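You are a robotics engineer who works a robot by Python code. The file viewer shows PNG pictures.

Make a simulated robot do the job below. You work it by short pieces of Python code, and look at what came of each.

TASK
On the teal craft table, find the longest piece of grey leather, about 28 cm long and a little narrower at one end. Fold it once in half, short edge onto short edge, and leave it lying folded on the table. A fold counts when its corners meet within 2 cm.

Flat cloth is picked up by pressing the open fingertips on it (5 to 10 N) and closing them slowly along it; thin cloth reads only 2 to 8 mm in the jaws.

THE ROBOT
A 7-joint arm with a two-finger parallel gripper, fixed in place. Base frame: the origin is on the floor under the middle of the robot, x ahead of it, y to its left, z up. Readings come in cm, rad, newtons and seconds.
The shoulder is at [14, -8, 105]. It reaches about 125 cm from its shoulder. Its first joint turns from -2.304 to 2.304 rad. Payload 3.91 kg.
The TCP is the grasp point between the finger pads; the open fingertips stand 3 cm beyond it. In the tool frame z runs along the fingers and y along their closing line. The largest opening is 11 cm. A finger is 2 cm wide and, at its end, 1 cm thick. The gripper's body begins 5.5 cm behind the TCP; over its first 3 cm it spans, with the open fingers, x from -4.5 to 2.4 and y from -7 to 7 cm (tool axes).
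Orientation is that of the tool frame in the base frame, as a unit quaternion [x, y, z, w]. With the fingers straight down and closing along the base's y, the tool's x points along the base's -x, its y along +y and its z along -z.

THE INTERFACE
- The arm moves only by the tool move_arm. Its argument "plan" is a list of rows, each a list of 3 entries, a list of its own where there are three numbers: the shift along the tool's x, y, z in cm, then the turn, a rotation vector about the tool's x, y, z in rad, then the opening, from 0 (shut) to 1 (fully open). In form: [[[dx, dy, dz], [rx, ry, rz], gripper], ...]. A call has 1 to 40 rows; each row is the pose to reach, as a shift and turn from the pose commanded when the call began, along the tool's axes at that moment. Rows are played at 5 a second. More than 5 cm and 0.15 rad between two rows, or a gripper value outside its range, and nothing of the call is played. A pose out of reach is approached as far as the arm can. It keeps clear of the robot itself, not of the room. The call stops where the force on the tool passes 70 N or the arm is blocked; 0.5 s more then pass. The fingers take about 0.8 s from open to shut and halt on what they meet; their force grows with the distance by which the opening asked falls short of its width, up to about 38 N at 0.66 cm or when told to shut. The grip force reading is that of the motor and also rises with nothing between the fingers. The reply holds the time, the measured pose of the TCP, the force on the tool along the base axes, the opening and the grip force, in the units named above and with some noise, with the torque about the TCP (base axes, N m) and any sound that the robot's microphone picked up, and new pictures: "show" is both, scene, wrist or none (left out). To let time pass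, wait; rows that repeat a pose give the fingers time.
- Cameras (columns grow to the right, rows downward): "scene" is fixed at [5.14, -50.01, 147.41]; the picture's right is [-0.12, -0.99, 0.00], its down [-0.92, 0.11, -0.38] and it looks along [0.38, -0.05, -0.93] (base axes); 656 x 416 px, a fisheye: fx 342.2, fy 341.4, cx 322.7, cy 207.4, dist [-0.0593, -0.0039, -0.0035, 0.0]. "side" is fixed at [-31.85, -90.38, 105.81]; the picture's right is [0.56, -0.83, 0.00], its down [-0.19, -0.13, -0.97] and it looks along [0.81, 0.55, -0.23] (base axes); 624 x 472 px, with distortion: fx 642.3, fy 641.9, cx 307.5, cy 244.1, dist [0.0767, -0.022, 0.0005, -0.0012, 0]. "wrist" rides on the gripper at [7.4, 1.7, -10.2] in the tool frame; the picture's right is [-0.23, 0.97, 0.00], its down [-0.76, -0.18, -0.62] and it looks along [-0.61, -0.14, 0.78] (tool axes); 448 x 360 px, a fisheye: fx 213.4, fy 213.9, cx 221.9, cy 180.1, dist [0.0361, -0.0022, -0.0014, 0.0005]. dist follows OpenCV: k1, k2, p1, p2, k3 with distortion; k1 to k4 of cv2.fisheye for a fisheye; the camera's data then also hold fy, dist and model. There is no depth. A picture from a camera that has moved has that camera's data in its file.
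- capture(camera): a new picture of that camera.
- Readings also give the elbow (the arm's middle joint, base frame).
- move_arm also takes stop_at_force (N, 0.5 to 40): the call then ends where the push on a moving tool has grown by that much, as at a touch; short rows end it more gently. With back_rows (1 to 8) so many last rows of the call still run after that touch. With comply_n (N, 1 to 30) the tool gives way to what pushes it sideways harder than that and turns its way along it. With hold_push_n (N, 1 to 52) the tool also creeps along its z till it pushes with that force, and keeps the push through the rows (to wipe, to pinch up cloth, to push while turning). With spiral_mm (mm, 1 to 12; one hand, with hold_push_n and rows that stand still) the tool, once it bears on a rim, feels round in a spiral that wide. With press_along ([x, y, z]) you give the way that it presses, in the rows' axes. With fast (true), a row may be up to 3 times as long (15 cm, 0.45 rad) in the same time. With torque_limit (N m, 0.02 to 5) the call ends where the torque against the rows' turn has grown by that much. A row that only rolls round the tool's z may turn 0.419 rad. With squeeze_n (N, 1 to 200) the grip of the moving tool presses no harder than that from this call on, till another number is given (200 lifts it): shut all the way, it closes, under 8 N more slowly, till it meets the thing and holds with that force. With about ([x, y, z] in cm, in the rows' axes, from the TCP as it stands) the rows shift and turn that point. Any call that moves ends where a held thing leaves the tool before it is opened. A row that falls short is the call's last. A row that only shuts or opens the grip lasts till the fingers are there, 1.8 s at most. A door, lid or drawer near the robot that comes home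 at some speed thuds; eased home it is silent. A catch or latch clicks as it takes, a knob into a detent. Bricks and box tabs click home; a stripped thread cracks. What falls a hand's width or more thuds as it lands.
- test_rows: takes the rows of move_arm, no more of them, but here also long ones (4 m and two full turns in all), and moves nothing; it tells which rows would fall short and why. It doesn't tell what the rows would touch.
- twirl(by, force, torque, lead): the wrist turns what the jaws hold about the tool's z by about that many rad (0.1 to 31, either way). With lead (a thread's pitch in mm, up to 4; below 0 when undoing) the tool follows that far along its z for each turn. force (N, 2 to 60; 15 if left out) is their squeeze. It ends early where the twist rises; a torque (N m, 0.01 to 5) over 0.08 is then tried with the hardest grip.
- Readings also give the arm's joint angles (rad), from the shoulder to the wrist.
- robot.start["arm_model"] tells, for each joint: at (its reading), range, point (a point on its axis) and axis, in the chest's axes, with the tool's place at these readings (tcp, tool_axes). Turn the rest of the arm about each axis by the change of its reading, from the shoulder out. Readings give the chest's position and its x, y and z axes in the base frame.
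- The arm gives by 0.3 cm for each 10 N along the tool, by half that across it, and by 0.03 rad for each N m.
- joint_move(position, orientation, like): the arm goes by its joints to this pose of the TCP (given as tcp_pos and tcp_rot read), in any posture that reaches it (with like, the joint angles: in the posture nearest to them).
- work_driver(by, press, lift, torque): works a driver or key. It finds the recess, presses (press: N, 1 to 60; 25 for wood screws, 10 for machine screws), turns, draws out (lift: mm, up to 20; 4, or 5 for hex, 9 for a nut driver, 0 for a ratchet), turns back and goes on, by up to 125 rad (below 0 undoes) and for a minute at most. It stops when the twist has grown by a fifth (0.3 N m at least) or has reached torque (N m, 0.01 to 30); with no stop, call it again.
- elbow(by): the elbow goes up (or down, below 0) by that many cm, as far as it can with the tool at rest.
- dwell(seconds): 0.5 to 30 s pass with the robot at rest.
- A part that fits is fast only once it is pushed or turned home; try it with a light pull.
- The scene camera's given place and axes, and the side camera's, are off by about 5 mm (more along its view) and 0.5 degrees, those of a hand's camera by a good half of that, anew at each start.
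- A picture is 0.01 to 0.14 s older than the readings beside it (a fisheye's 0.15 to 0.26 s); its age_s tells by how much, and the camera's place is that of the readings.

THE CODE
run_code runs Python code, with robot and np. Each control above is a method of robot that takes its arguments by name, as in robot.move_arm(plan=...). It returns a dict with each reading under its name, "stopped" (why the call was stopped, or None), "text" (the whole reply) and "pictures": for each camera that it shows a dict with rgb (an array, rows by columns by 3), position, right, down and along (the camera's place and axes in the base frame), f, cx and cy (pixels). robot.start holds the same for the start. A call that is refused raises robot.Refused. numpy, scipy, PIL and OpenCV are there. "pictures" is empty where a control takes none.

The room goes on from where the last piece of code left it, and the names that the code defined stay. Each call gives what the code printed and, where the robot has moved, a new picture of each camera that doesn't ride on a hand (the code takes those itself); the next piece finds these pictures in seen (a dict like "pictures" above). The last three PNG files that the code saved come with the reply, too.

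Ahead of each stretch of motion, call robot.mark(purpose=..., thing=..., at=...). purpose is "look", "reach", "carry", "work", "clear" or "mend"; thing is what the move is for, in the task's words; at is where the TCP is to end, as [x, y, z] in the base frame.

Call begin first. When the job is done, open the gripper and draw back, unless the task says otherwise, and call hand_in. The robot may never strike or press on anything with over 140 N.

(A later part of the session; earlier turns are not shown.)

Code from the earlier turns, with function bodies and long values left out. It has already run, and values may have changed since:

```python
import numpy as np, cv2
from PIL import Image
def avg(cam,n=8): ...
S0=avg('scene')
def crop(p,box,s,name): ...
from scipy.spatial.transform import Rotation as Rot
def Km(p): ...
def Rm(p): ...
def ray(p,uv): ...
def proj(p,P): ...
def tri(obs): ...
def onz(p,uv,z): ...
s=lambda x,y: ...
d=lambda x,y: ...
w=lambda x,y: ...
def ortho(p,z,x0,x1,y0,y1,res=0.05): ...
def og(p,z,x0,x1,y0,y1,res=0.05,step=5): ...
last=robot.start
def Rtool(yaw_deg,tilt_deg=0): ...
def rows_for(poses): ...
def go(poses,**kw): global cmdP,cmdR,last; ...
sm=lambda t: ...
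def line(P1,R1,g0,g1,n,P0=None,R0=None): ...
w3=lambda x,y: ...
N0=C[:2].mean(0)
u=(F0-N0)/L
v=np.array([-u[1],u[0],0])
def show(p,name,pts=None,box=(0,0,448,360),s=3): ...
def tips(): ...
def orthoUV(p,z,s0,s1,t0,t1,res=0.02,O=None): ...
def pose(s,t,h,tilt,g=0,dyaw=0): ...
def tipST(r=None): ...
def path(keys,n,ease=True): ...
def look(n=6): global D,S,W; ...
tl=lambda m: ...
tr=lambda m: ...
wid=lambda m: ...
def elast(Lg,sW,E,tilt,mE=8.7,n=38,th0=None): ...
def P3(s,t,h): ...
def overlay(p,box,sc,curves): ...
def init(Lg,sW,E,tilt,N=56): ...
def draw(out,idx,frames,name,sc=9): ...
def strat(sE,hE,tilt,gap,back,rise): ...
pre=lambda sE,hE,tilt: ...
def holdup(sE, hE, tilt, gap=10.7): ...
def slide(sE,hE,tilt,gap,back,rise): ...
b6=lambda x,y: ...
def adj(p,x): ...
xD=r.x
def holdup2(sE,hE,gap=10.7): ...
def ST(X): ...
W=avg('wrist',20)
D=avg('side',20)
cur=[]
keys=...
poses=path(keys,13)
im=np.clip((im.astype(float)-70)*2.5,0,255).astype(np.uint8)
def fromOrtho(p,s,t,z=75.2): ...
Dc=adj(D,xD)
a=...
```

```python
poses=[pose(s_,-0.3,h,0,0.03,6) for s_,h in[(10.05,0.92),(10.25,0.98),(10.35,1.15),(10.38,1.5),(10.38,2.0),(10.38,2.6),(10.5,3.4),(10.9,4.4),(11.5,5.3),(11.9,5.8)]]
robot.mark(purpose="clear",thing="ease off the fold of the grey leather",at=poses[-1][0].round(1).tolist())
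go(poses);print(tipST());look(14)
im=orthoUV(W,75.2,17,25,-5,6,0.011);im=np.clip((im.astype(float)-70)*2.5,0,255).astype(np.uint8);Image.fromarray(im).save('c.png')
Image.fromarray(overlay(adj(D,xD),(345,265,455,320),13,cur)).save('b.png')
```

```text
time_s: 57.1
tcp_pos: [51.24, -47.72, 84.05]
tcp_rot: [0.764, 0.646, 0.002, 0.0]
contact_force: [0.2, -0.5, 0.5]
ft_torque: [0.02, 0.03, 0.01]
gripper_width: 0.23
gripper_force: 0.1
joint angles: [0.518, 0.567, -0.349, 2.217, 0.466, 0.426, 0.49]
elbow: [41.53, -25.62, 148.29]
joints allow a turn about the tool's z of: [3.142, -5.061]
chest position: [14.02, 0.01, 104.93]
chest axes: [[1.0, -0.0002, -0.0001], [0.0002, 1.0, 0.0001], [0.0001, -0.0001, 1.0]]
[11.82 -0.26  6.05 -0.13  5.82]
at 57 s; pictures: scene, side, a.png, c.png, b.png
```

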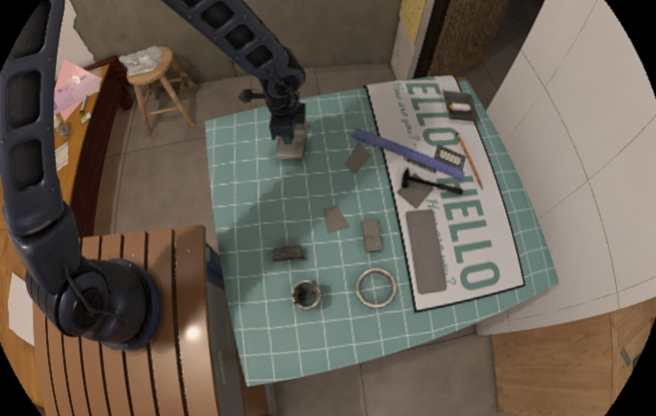

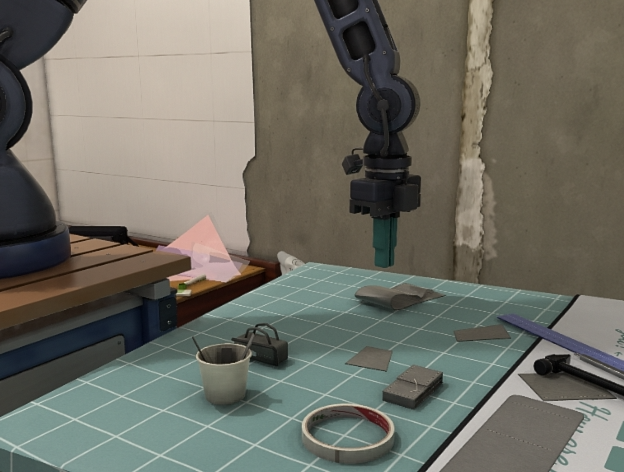

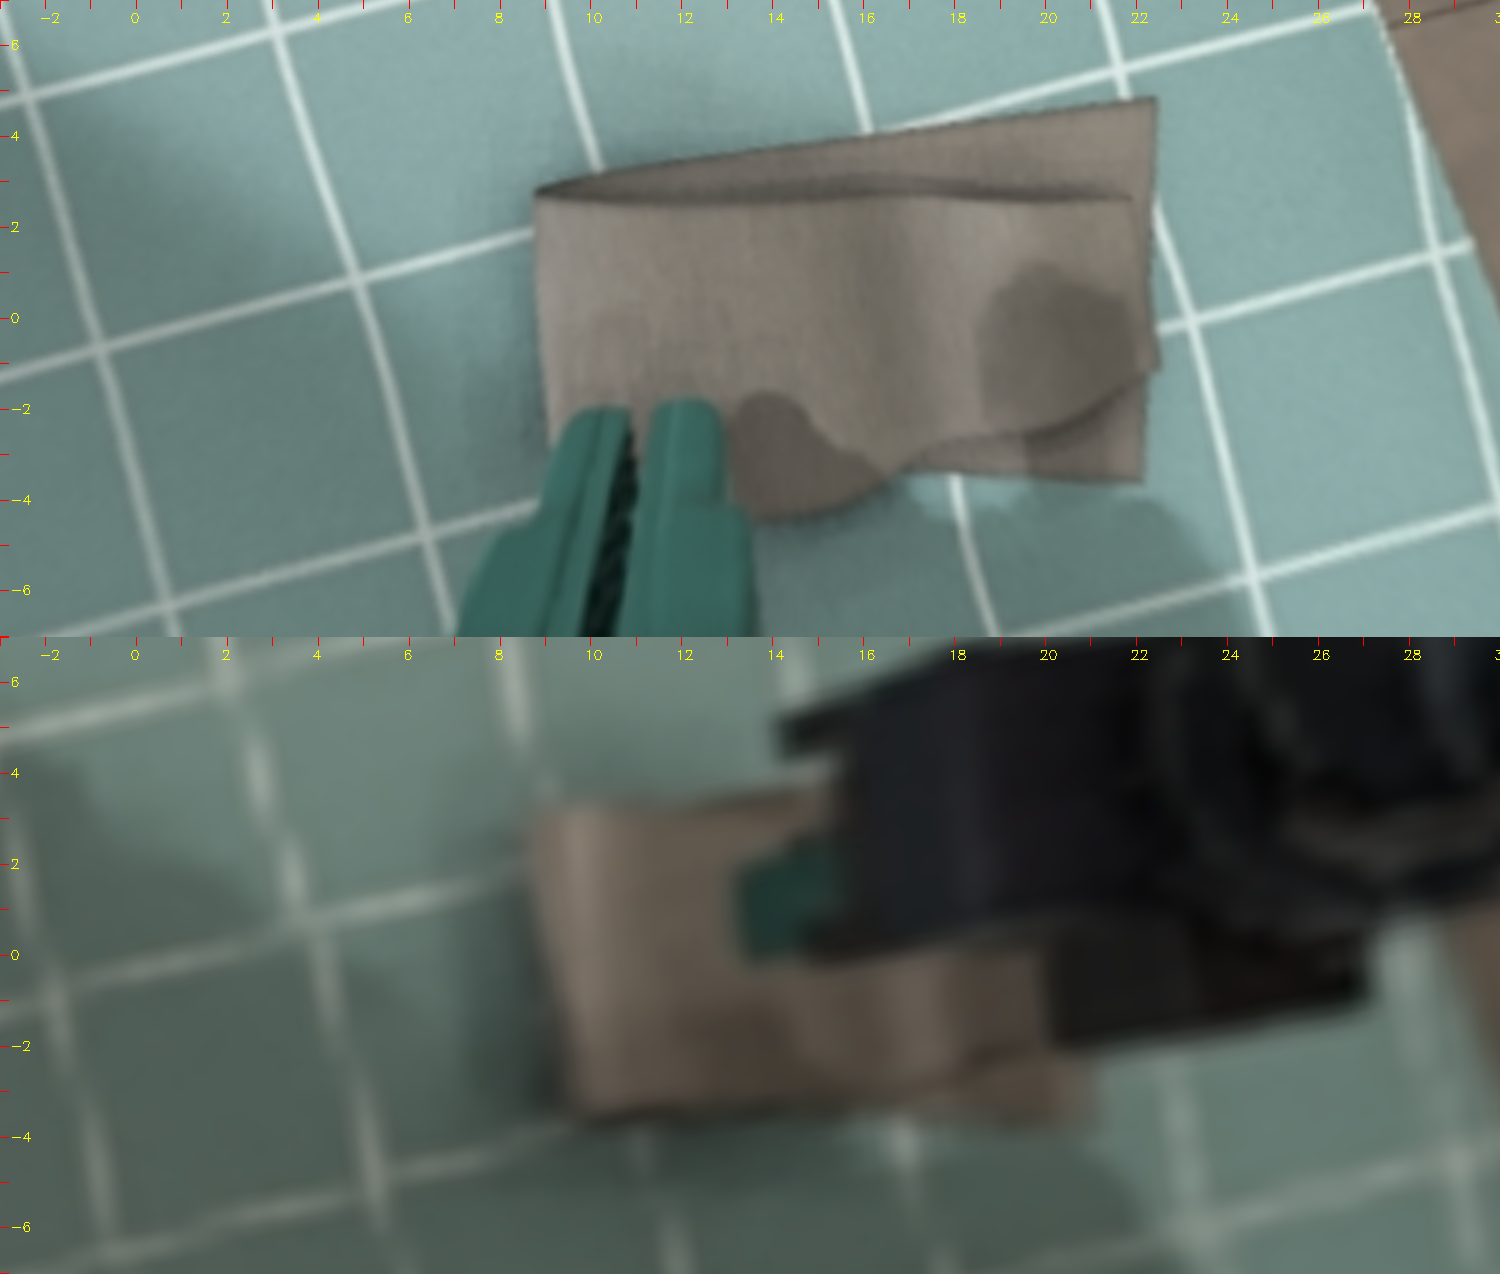

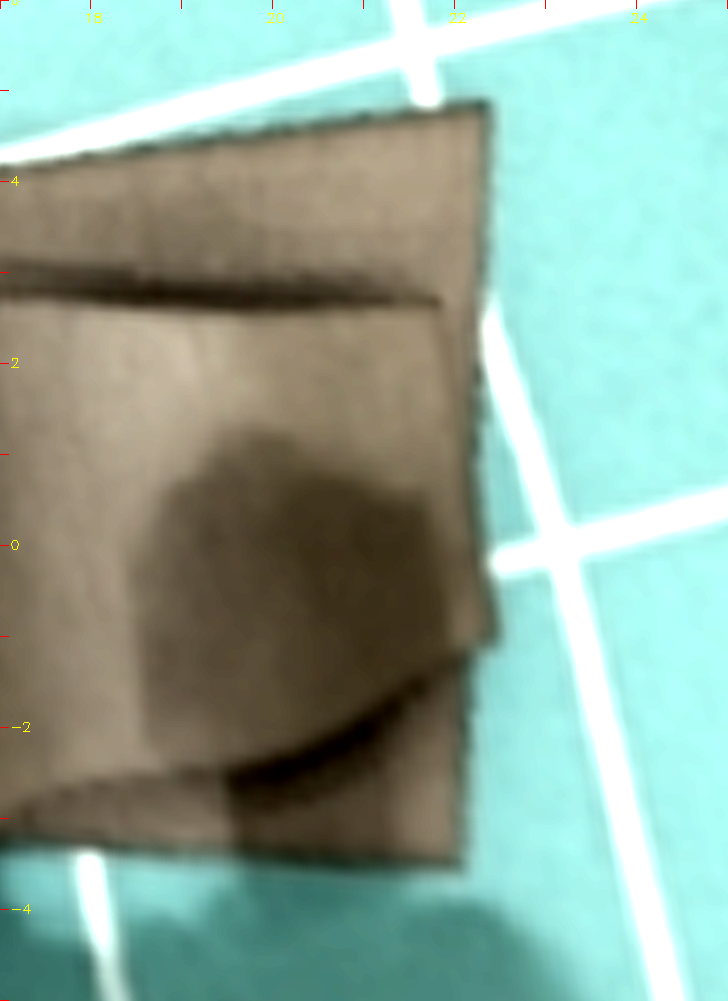

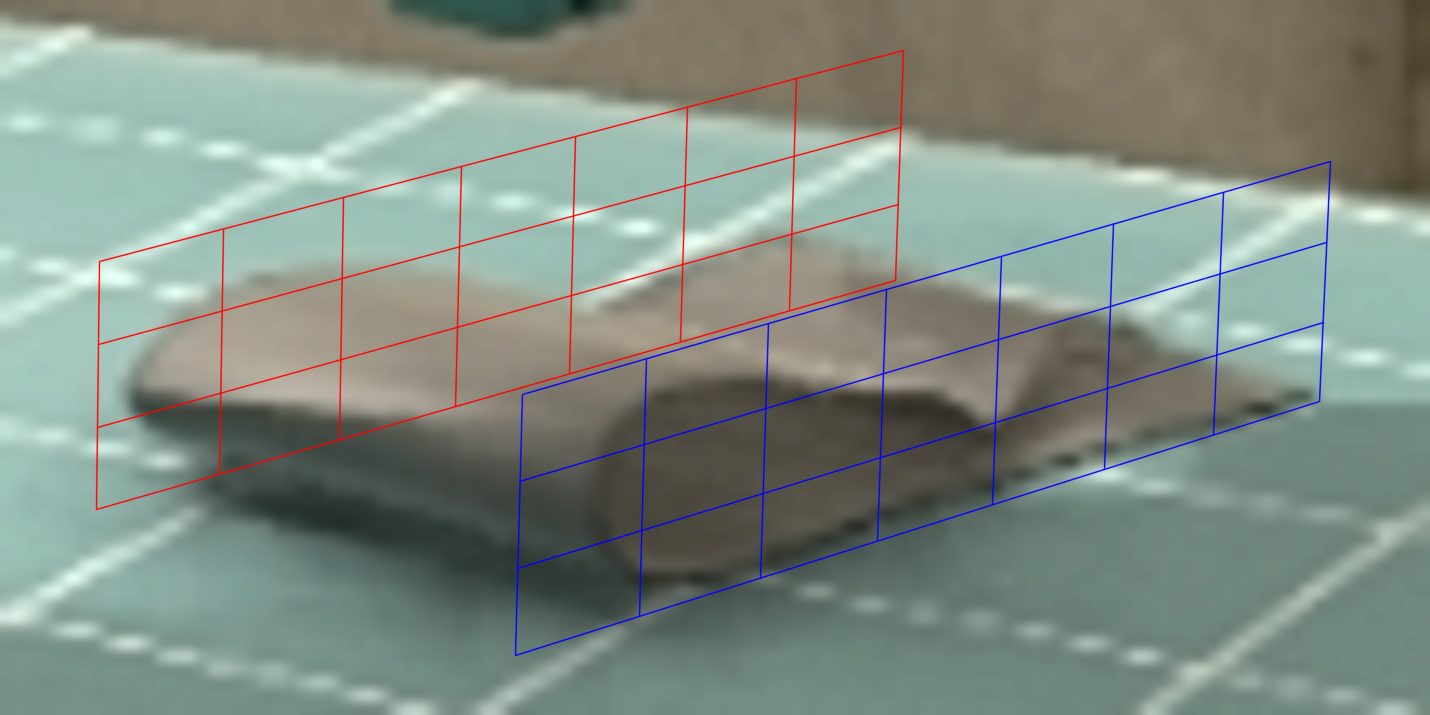

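```python
W=avg('wrist',40);D=avg('side',40);Dc=adj(D,xD)
def stretch(im,a,b): return np.clip((im.astype(float)-a)*255/(b-a),0,255).astype(np.uint8)
im=orthoUV(W,75.15,19,24,-4.5,5.5,0.008);Image.fromarray(stretch(im,60,170)).save('a.png')
box=(395,278,452,308);sc=24
im=stretch(np.array(Image.fromarray(D['rgb']).crop(box).resize(((box[2]-box[0])*sc,(box[3]-box[1])*sc),Image.BICUBIC)),50,140).copy()
for st in[(21.85,2.67),(22.5,-1.07),(22.42,4.88),(22.12,-3.55)]:
    for h,c in((0.1,(255,0,0)),(0.35,(0,255,0)),(0.6,(0,0,255))):
        q=(proj(Dc,onz(W,fromOrtho(W,*st),75+h))[0]-box[:2]+.5)*sc;cv2.drawMarker(im,(int(q[0]),int(q[1])),c,cv2.MARKER_CROSS,10)
Image.fromarray(im).save('b.png')
```

```text
at 57 s; pictures: a.png, b.png
```

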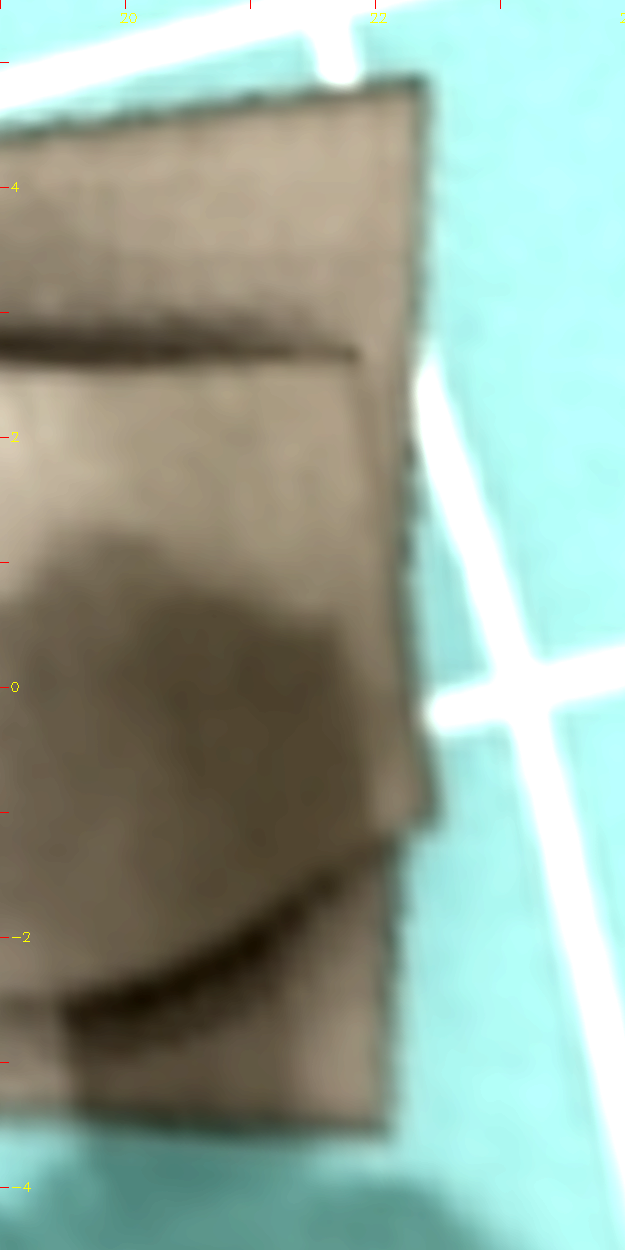

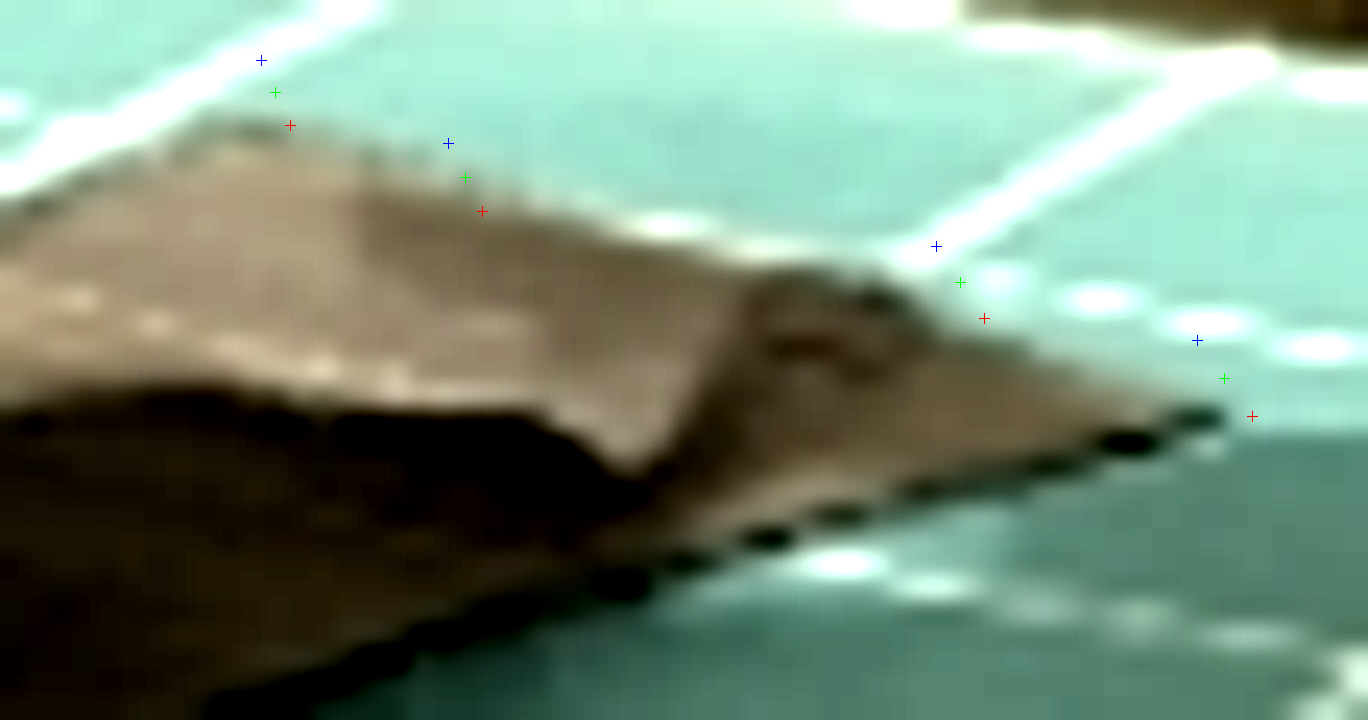

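```python
a=tipST();cmdP=np.array(last['tcp_pos'],float);cmdR=Rot.from_quat(last['tcp_rot'])
keys=[(a[0],a[1],a[2],0,0.03,a[4]),(16,0.2,4.8,0,0.03,6),(19.0,0.5,2.6,0,0.03,6),(19.4,0.55,1.4,0,0.03,6),(19.4,0.55,0.55,0,0.03,6)]
poses=path(keys,11)+[pose(19.42,0.48,0.55,0,0.03,5.8),pose(19.44,0.40,0.55,0,0.03,5.5)]
robot.mark(purpose="work",thing="centre the grey leather's narrow edge on its wide edge",at=poses[-1][0].round(1).tolist())
go(poses);print(tipST());look(20)
im=orthoUV(W,75.15,19,24,-4.5,5.5,0.008);Image.fromarray(stretch(im,60,170)).save('c.png')
```

```text
time_s: 60.0
tcp_pos: [58.87, -49.07, 78.44]
tcp_rot: [0.766, 0.643, -0.004, 0.0]
contact_force: [-0.2, -0.9, 0.6]
ft_torque: [0.0, -0.02, -0.01]
gripper_width: 0.23
gripper_force: 0.1
joint angles: [0.475, 0.726, -0.319, 2.063, 0.503, 0.429, 0.564]
elbow: [47.86, -27.05, 142.8]
joints allow a turn about the tool's z of: [2.967, -5.061]
chest position: [14.02, 0.01, 104.93]
chest axes: [[1.0, -0.0002, -0.0001], [0.0002, 1.0, 0.0001], [0.0001, -0.0001, 1.0]]
[19.52  0.43  0.44  0.26  5.41]
at 60 s; pictures: scene, side, b.png, a.png, c.png
```

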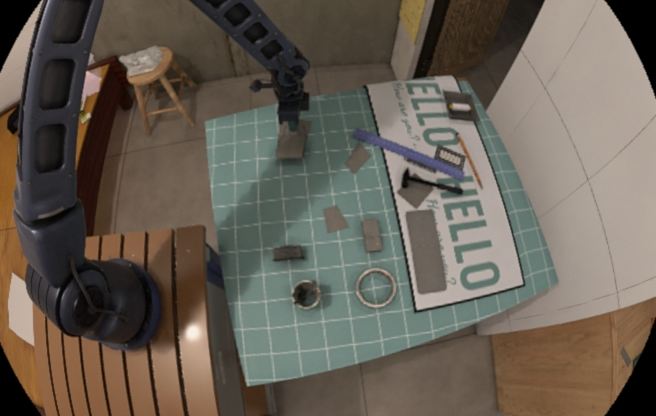

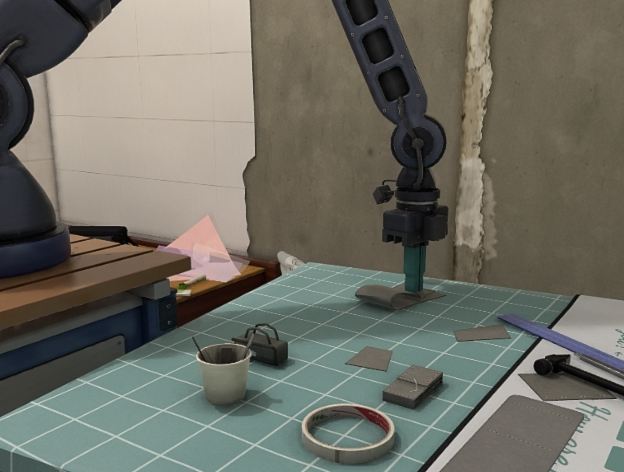

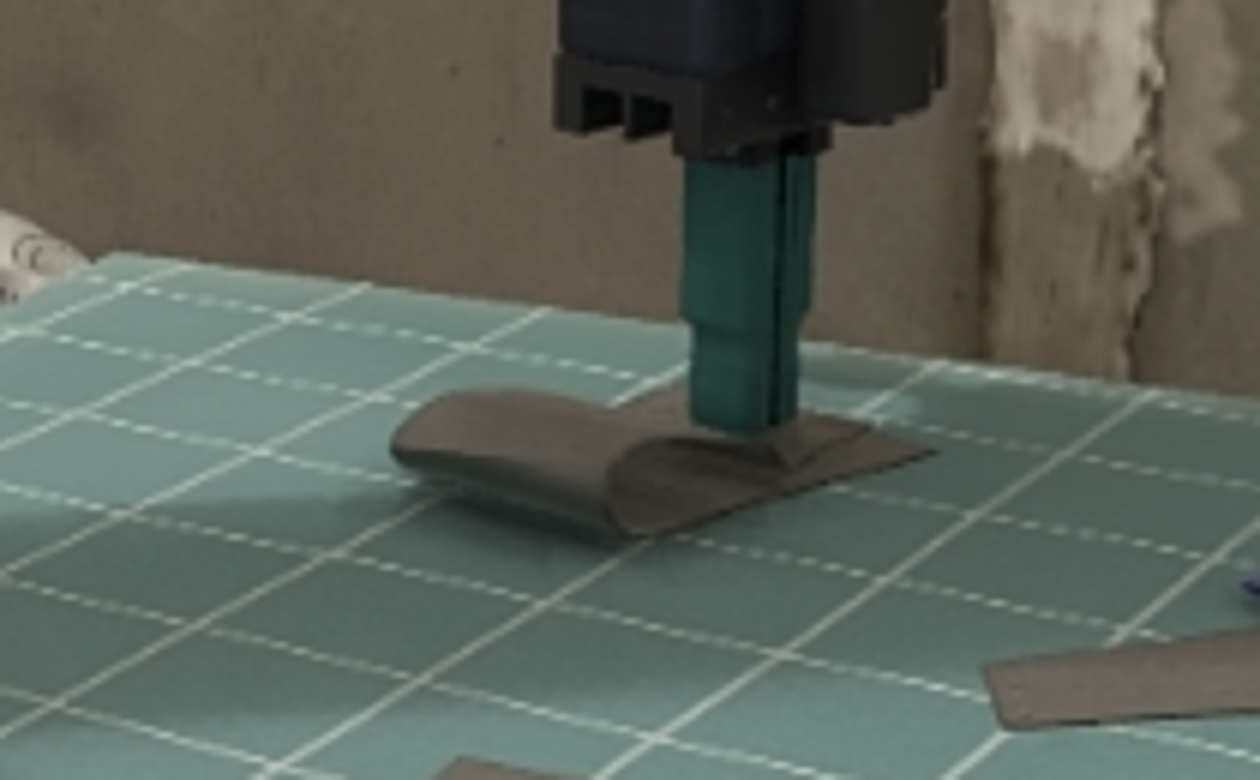

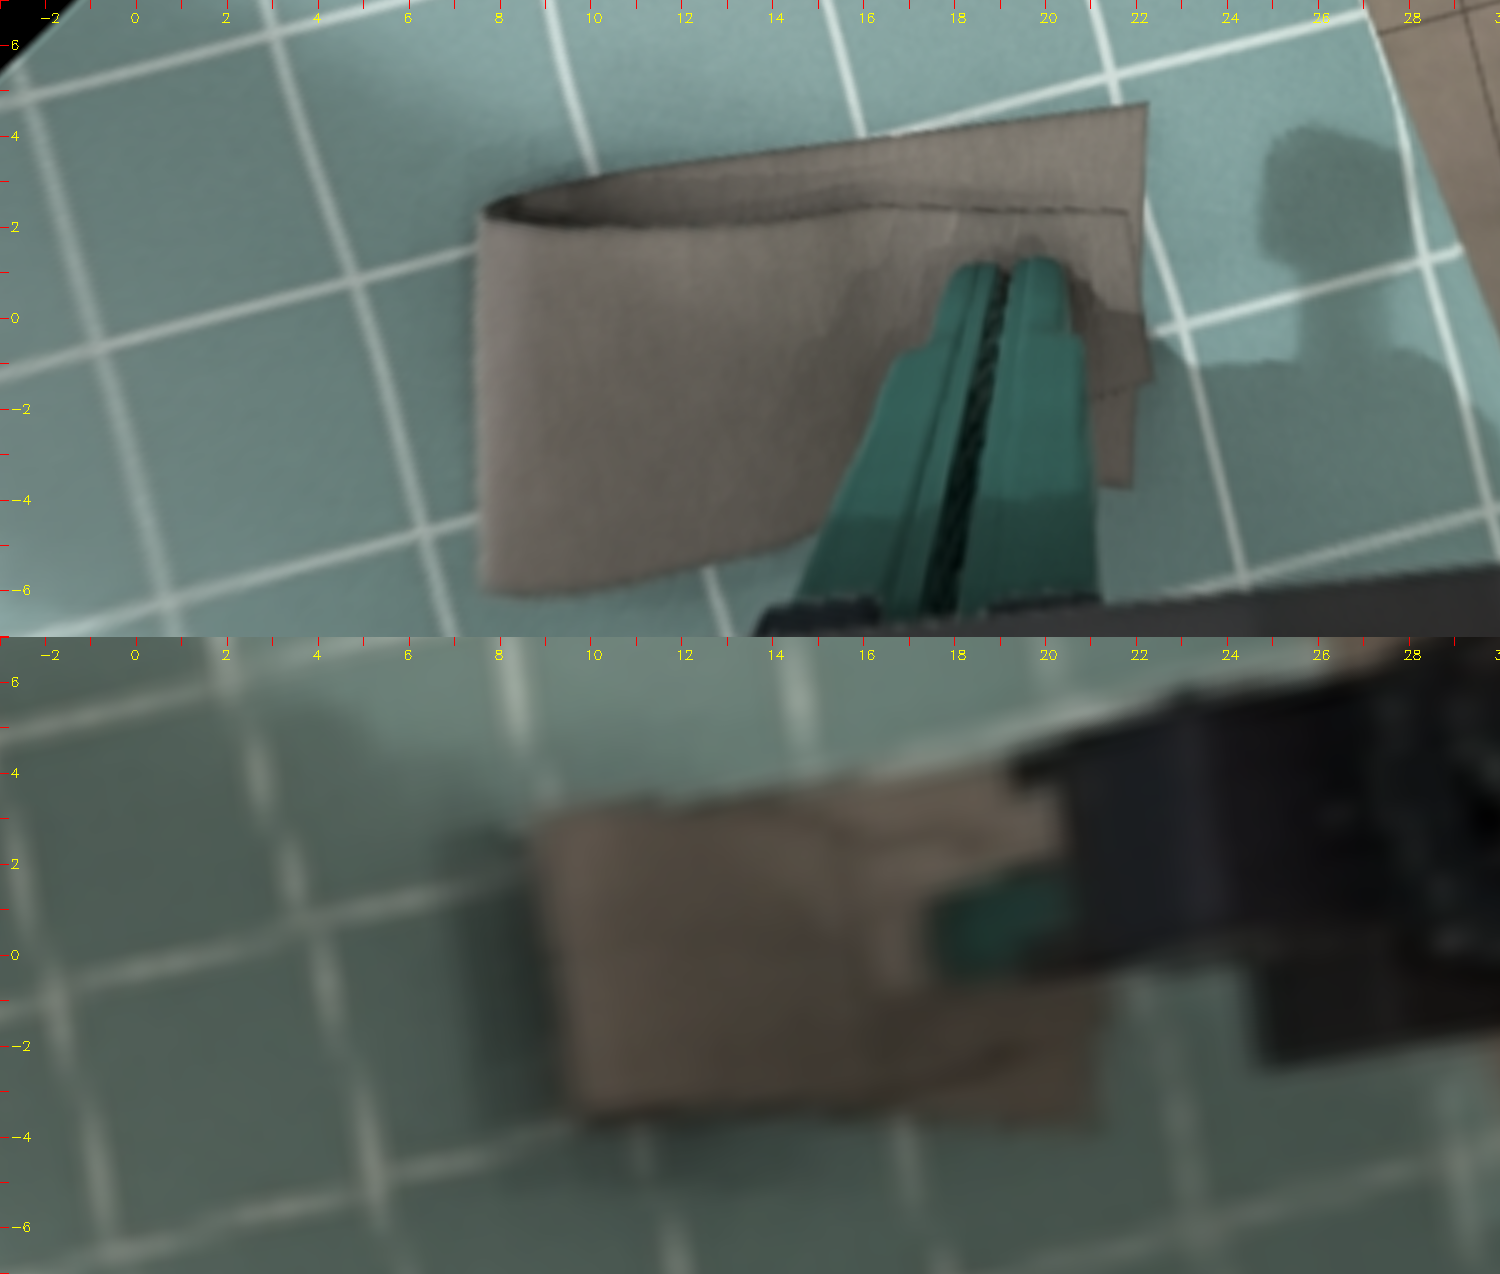

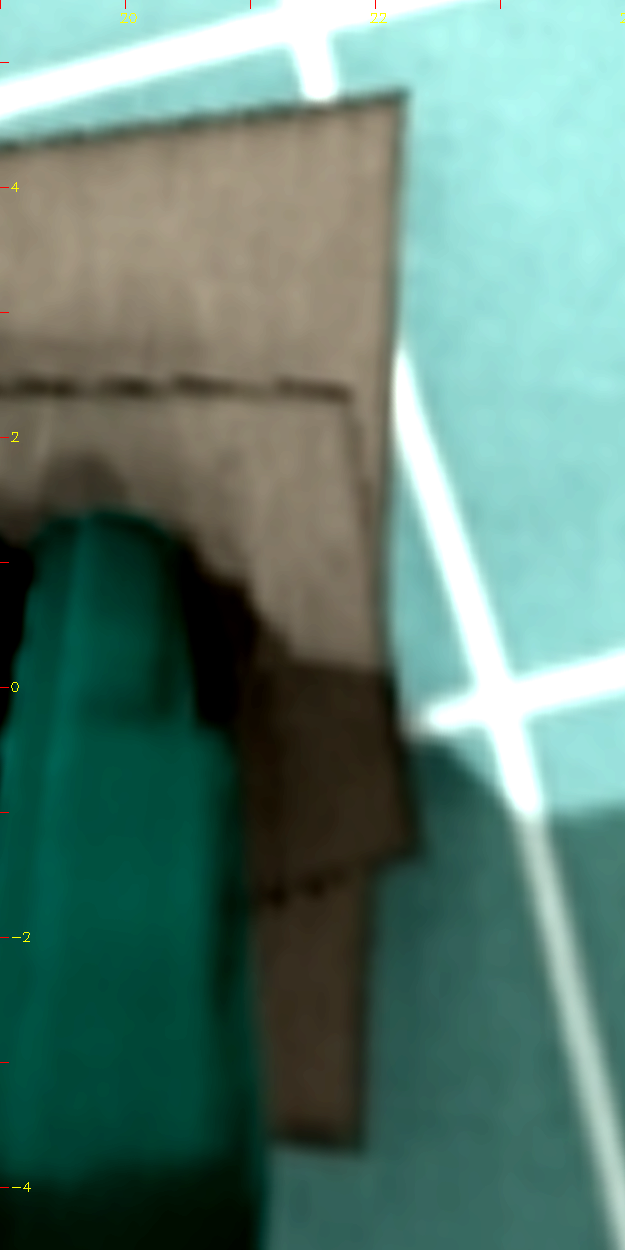

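```python
poses=[pose(19.44,0.40,h,0,g,5.5) for h,g in[(0.75,.03),(1.1,.03),(1.7,.03),(2.7,.03),(4.2,.15),(6.1,.35),(8.2,.6),(10.2,.85),(11.8,1),(12.7,1),(13,1)]]
robot.mark(purpose="clear",thing="draw back from the folded grey leather",at=poses[-1][0].round(1).tolist())
go(poses);print(tipST())
W=avg('wrist',30);D=avg('side',20);S=avg('scene',10)
im=orthoUV(W,75.15,6,25,-6,6,0.014);Image.fromarray(stretch(im,50,190)).save('a.png')
show(D,'b.png',None,(330,250,470,330),9)
Image.fromarray(np.hstack([S0['rgb'][60:400,190:570],S['rgb'][60:400,190:570]])).resize((1520,680),Image.BICUBIC).save('c.png')
```

```text
time_s: 62.8
tcp_pos: [58.97, -49.14, 90.74]
tcp_rot: [0.766, 0.643, -0.003, 0.001]
contact_force: [0.0, 0.2, 0.2]
ft_torque: [0.0, 0.03, 0.01]
gripper_width: 10.99
gripper_force: 0.0
joint angles: [0.363, 0.539, -0.457, 2.063, 0.386, 0.621, 0.665]
elbow: [42.52, -20.83, 149.25]
joints allow a turn about the tool's z of: [2.967, -5.061]
chest position: [14.02, 0.01, 104.93]
chest axes: [[1.0, -0.0002, -0.0001], [0.0002, 1.0, 0.0001], [0.0001, -0.0001, 1.0]]
[19.64  0.4  12.74  0.1   5.41]
at 63 s; pictures: scene, side, a.png, b.png, c.png
```

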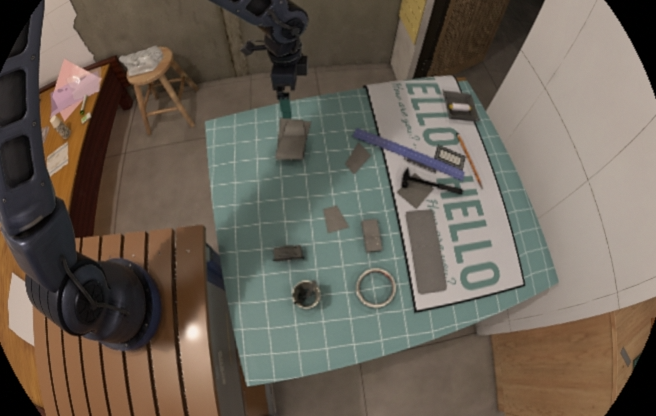

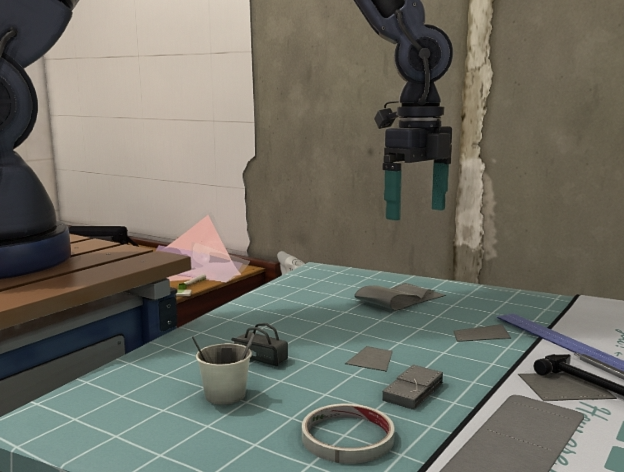

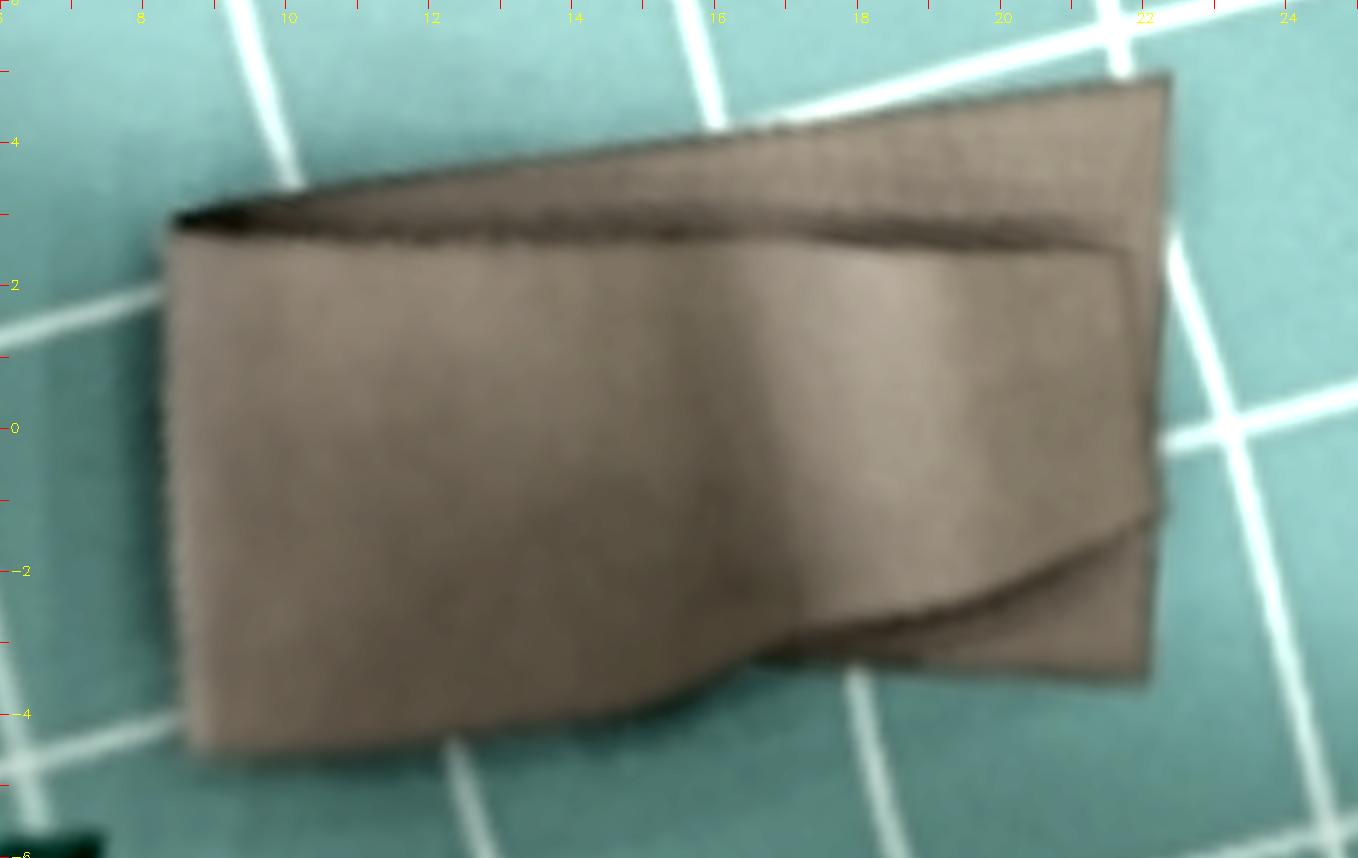

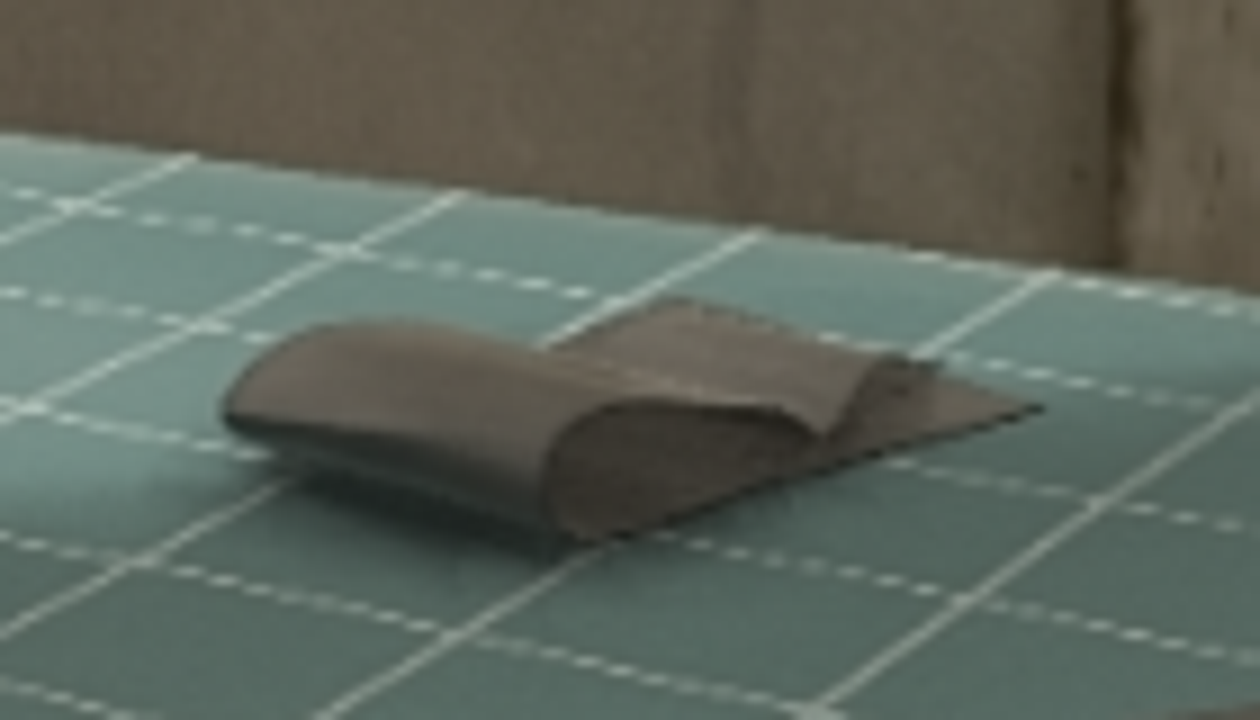

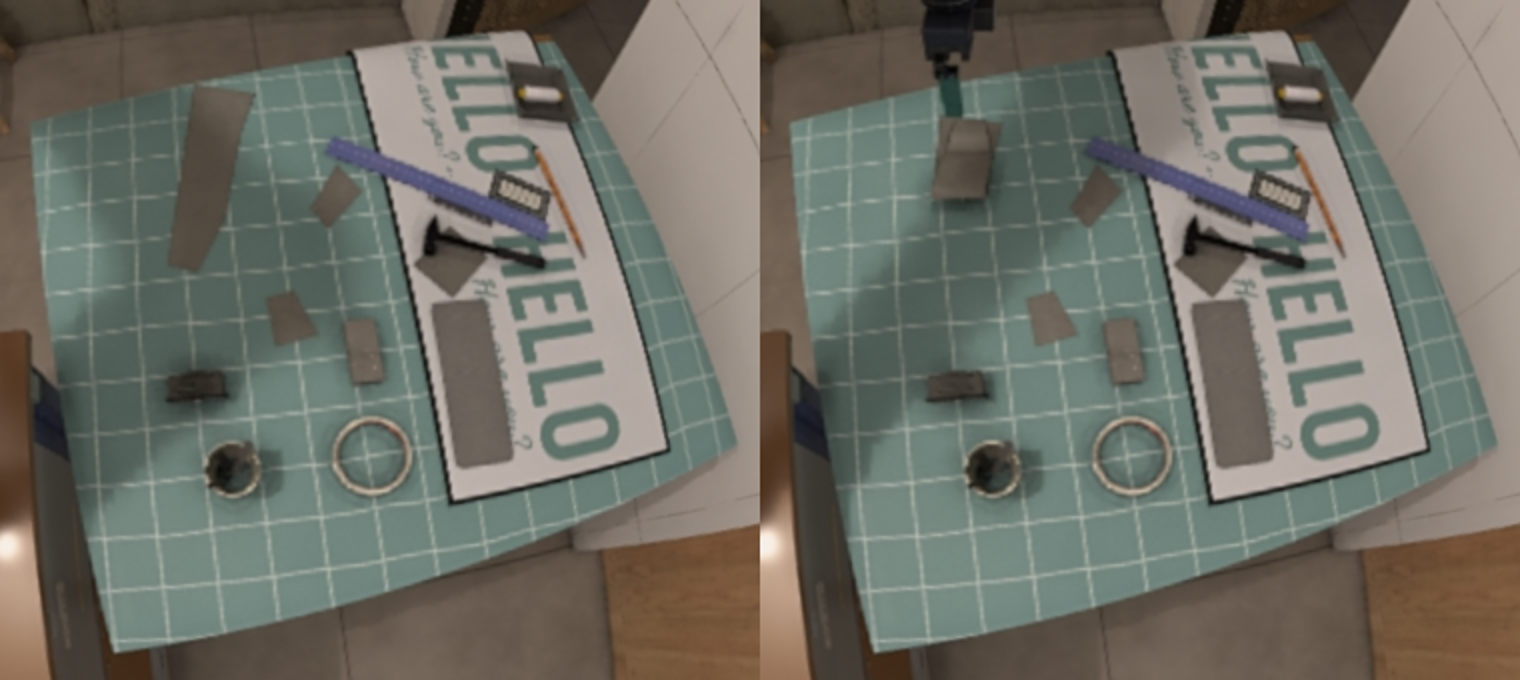

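```python
Wb,Db=W,D
robot.dwell(seconds=5)
W=avg('wrist',30);D=avg('side',20)
print('side change',np.abs(D['rgb'].astype(int)-Db['rgb'])[270:318,350:450].max(),'wrist change',np.abs(W['rgb'].astype(int)-Wb['rgb'])[40:160,120:270].max())
Image.fromarray(stretch(orthoUV(W,75.15,6,25,-6,6,0.014),50,190)).save('a.png')
```

```text
side change 2 wrist change 17
at 68 s; pictures: scene, side, a.png
```

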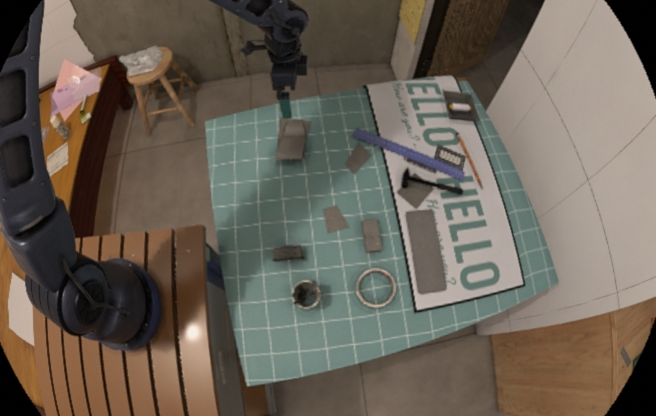

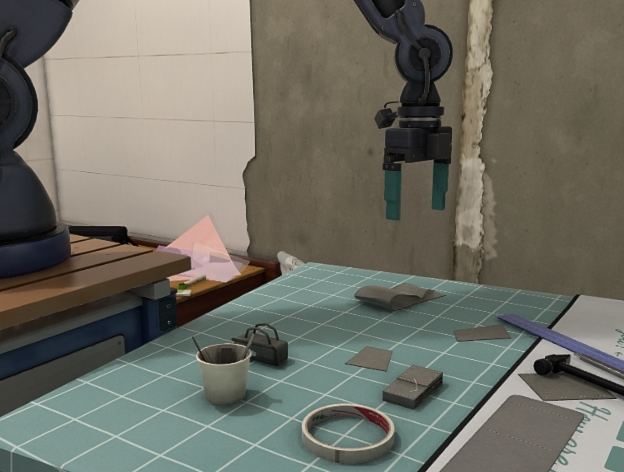

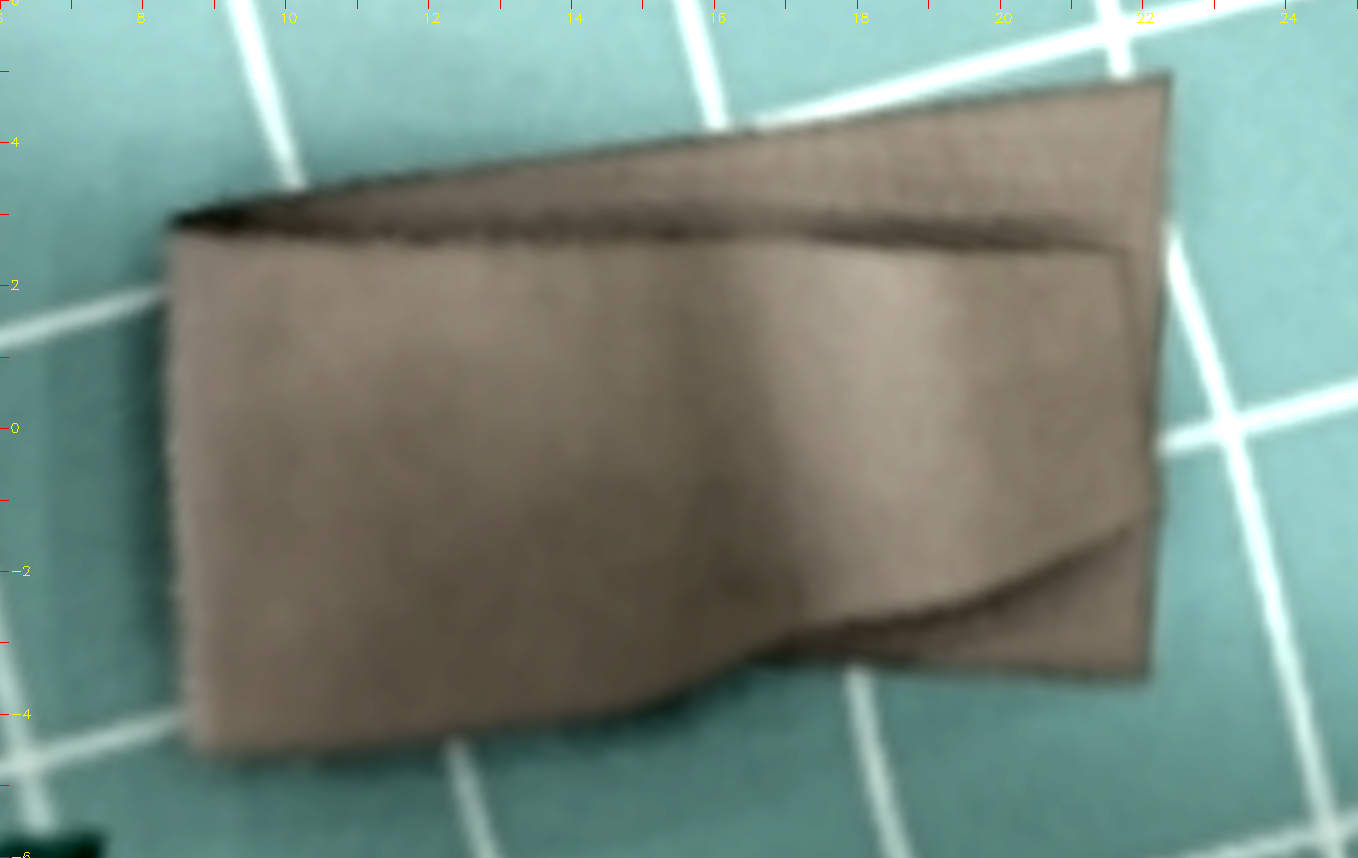

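Request:
hand_in()

```text
Handed in.
```

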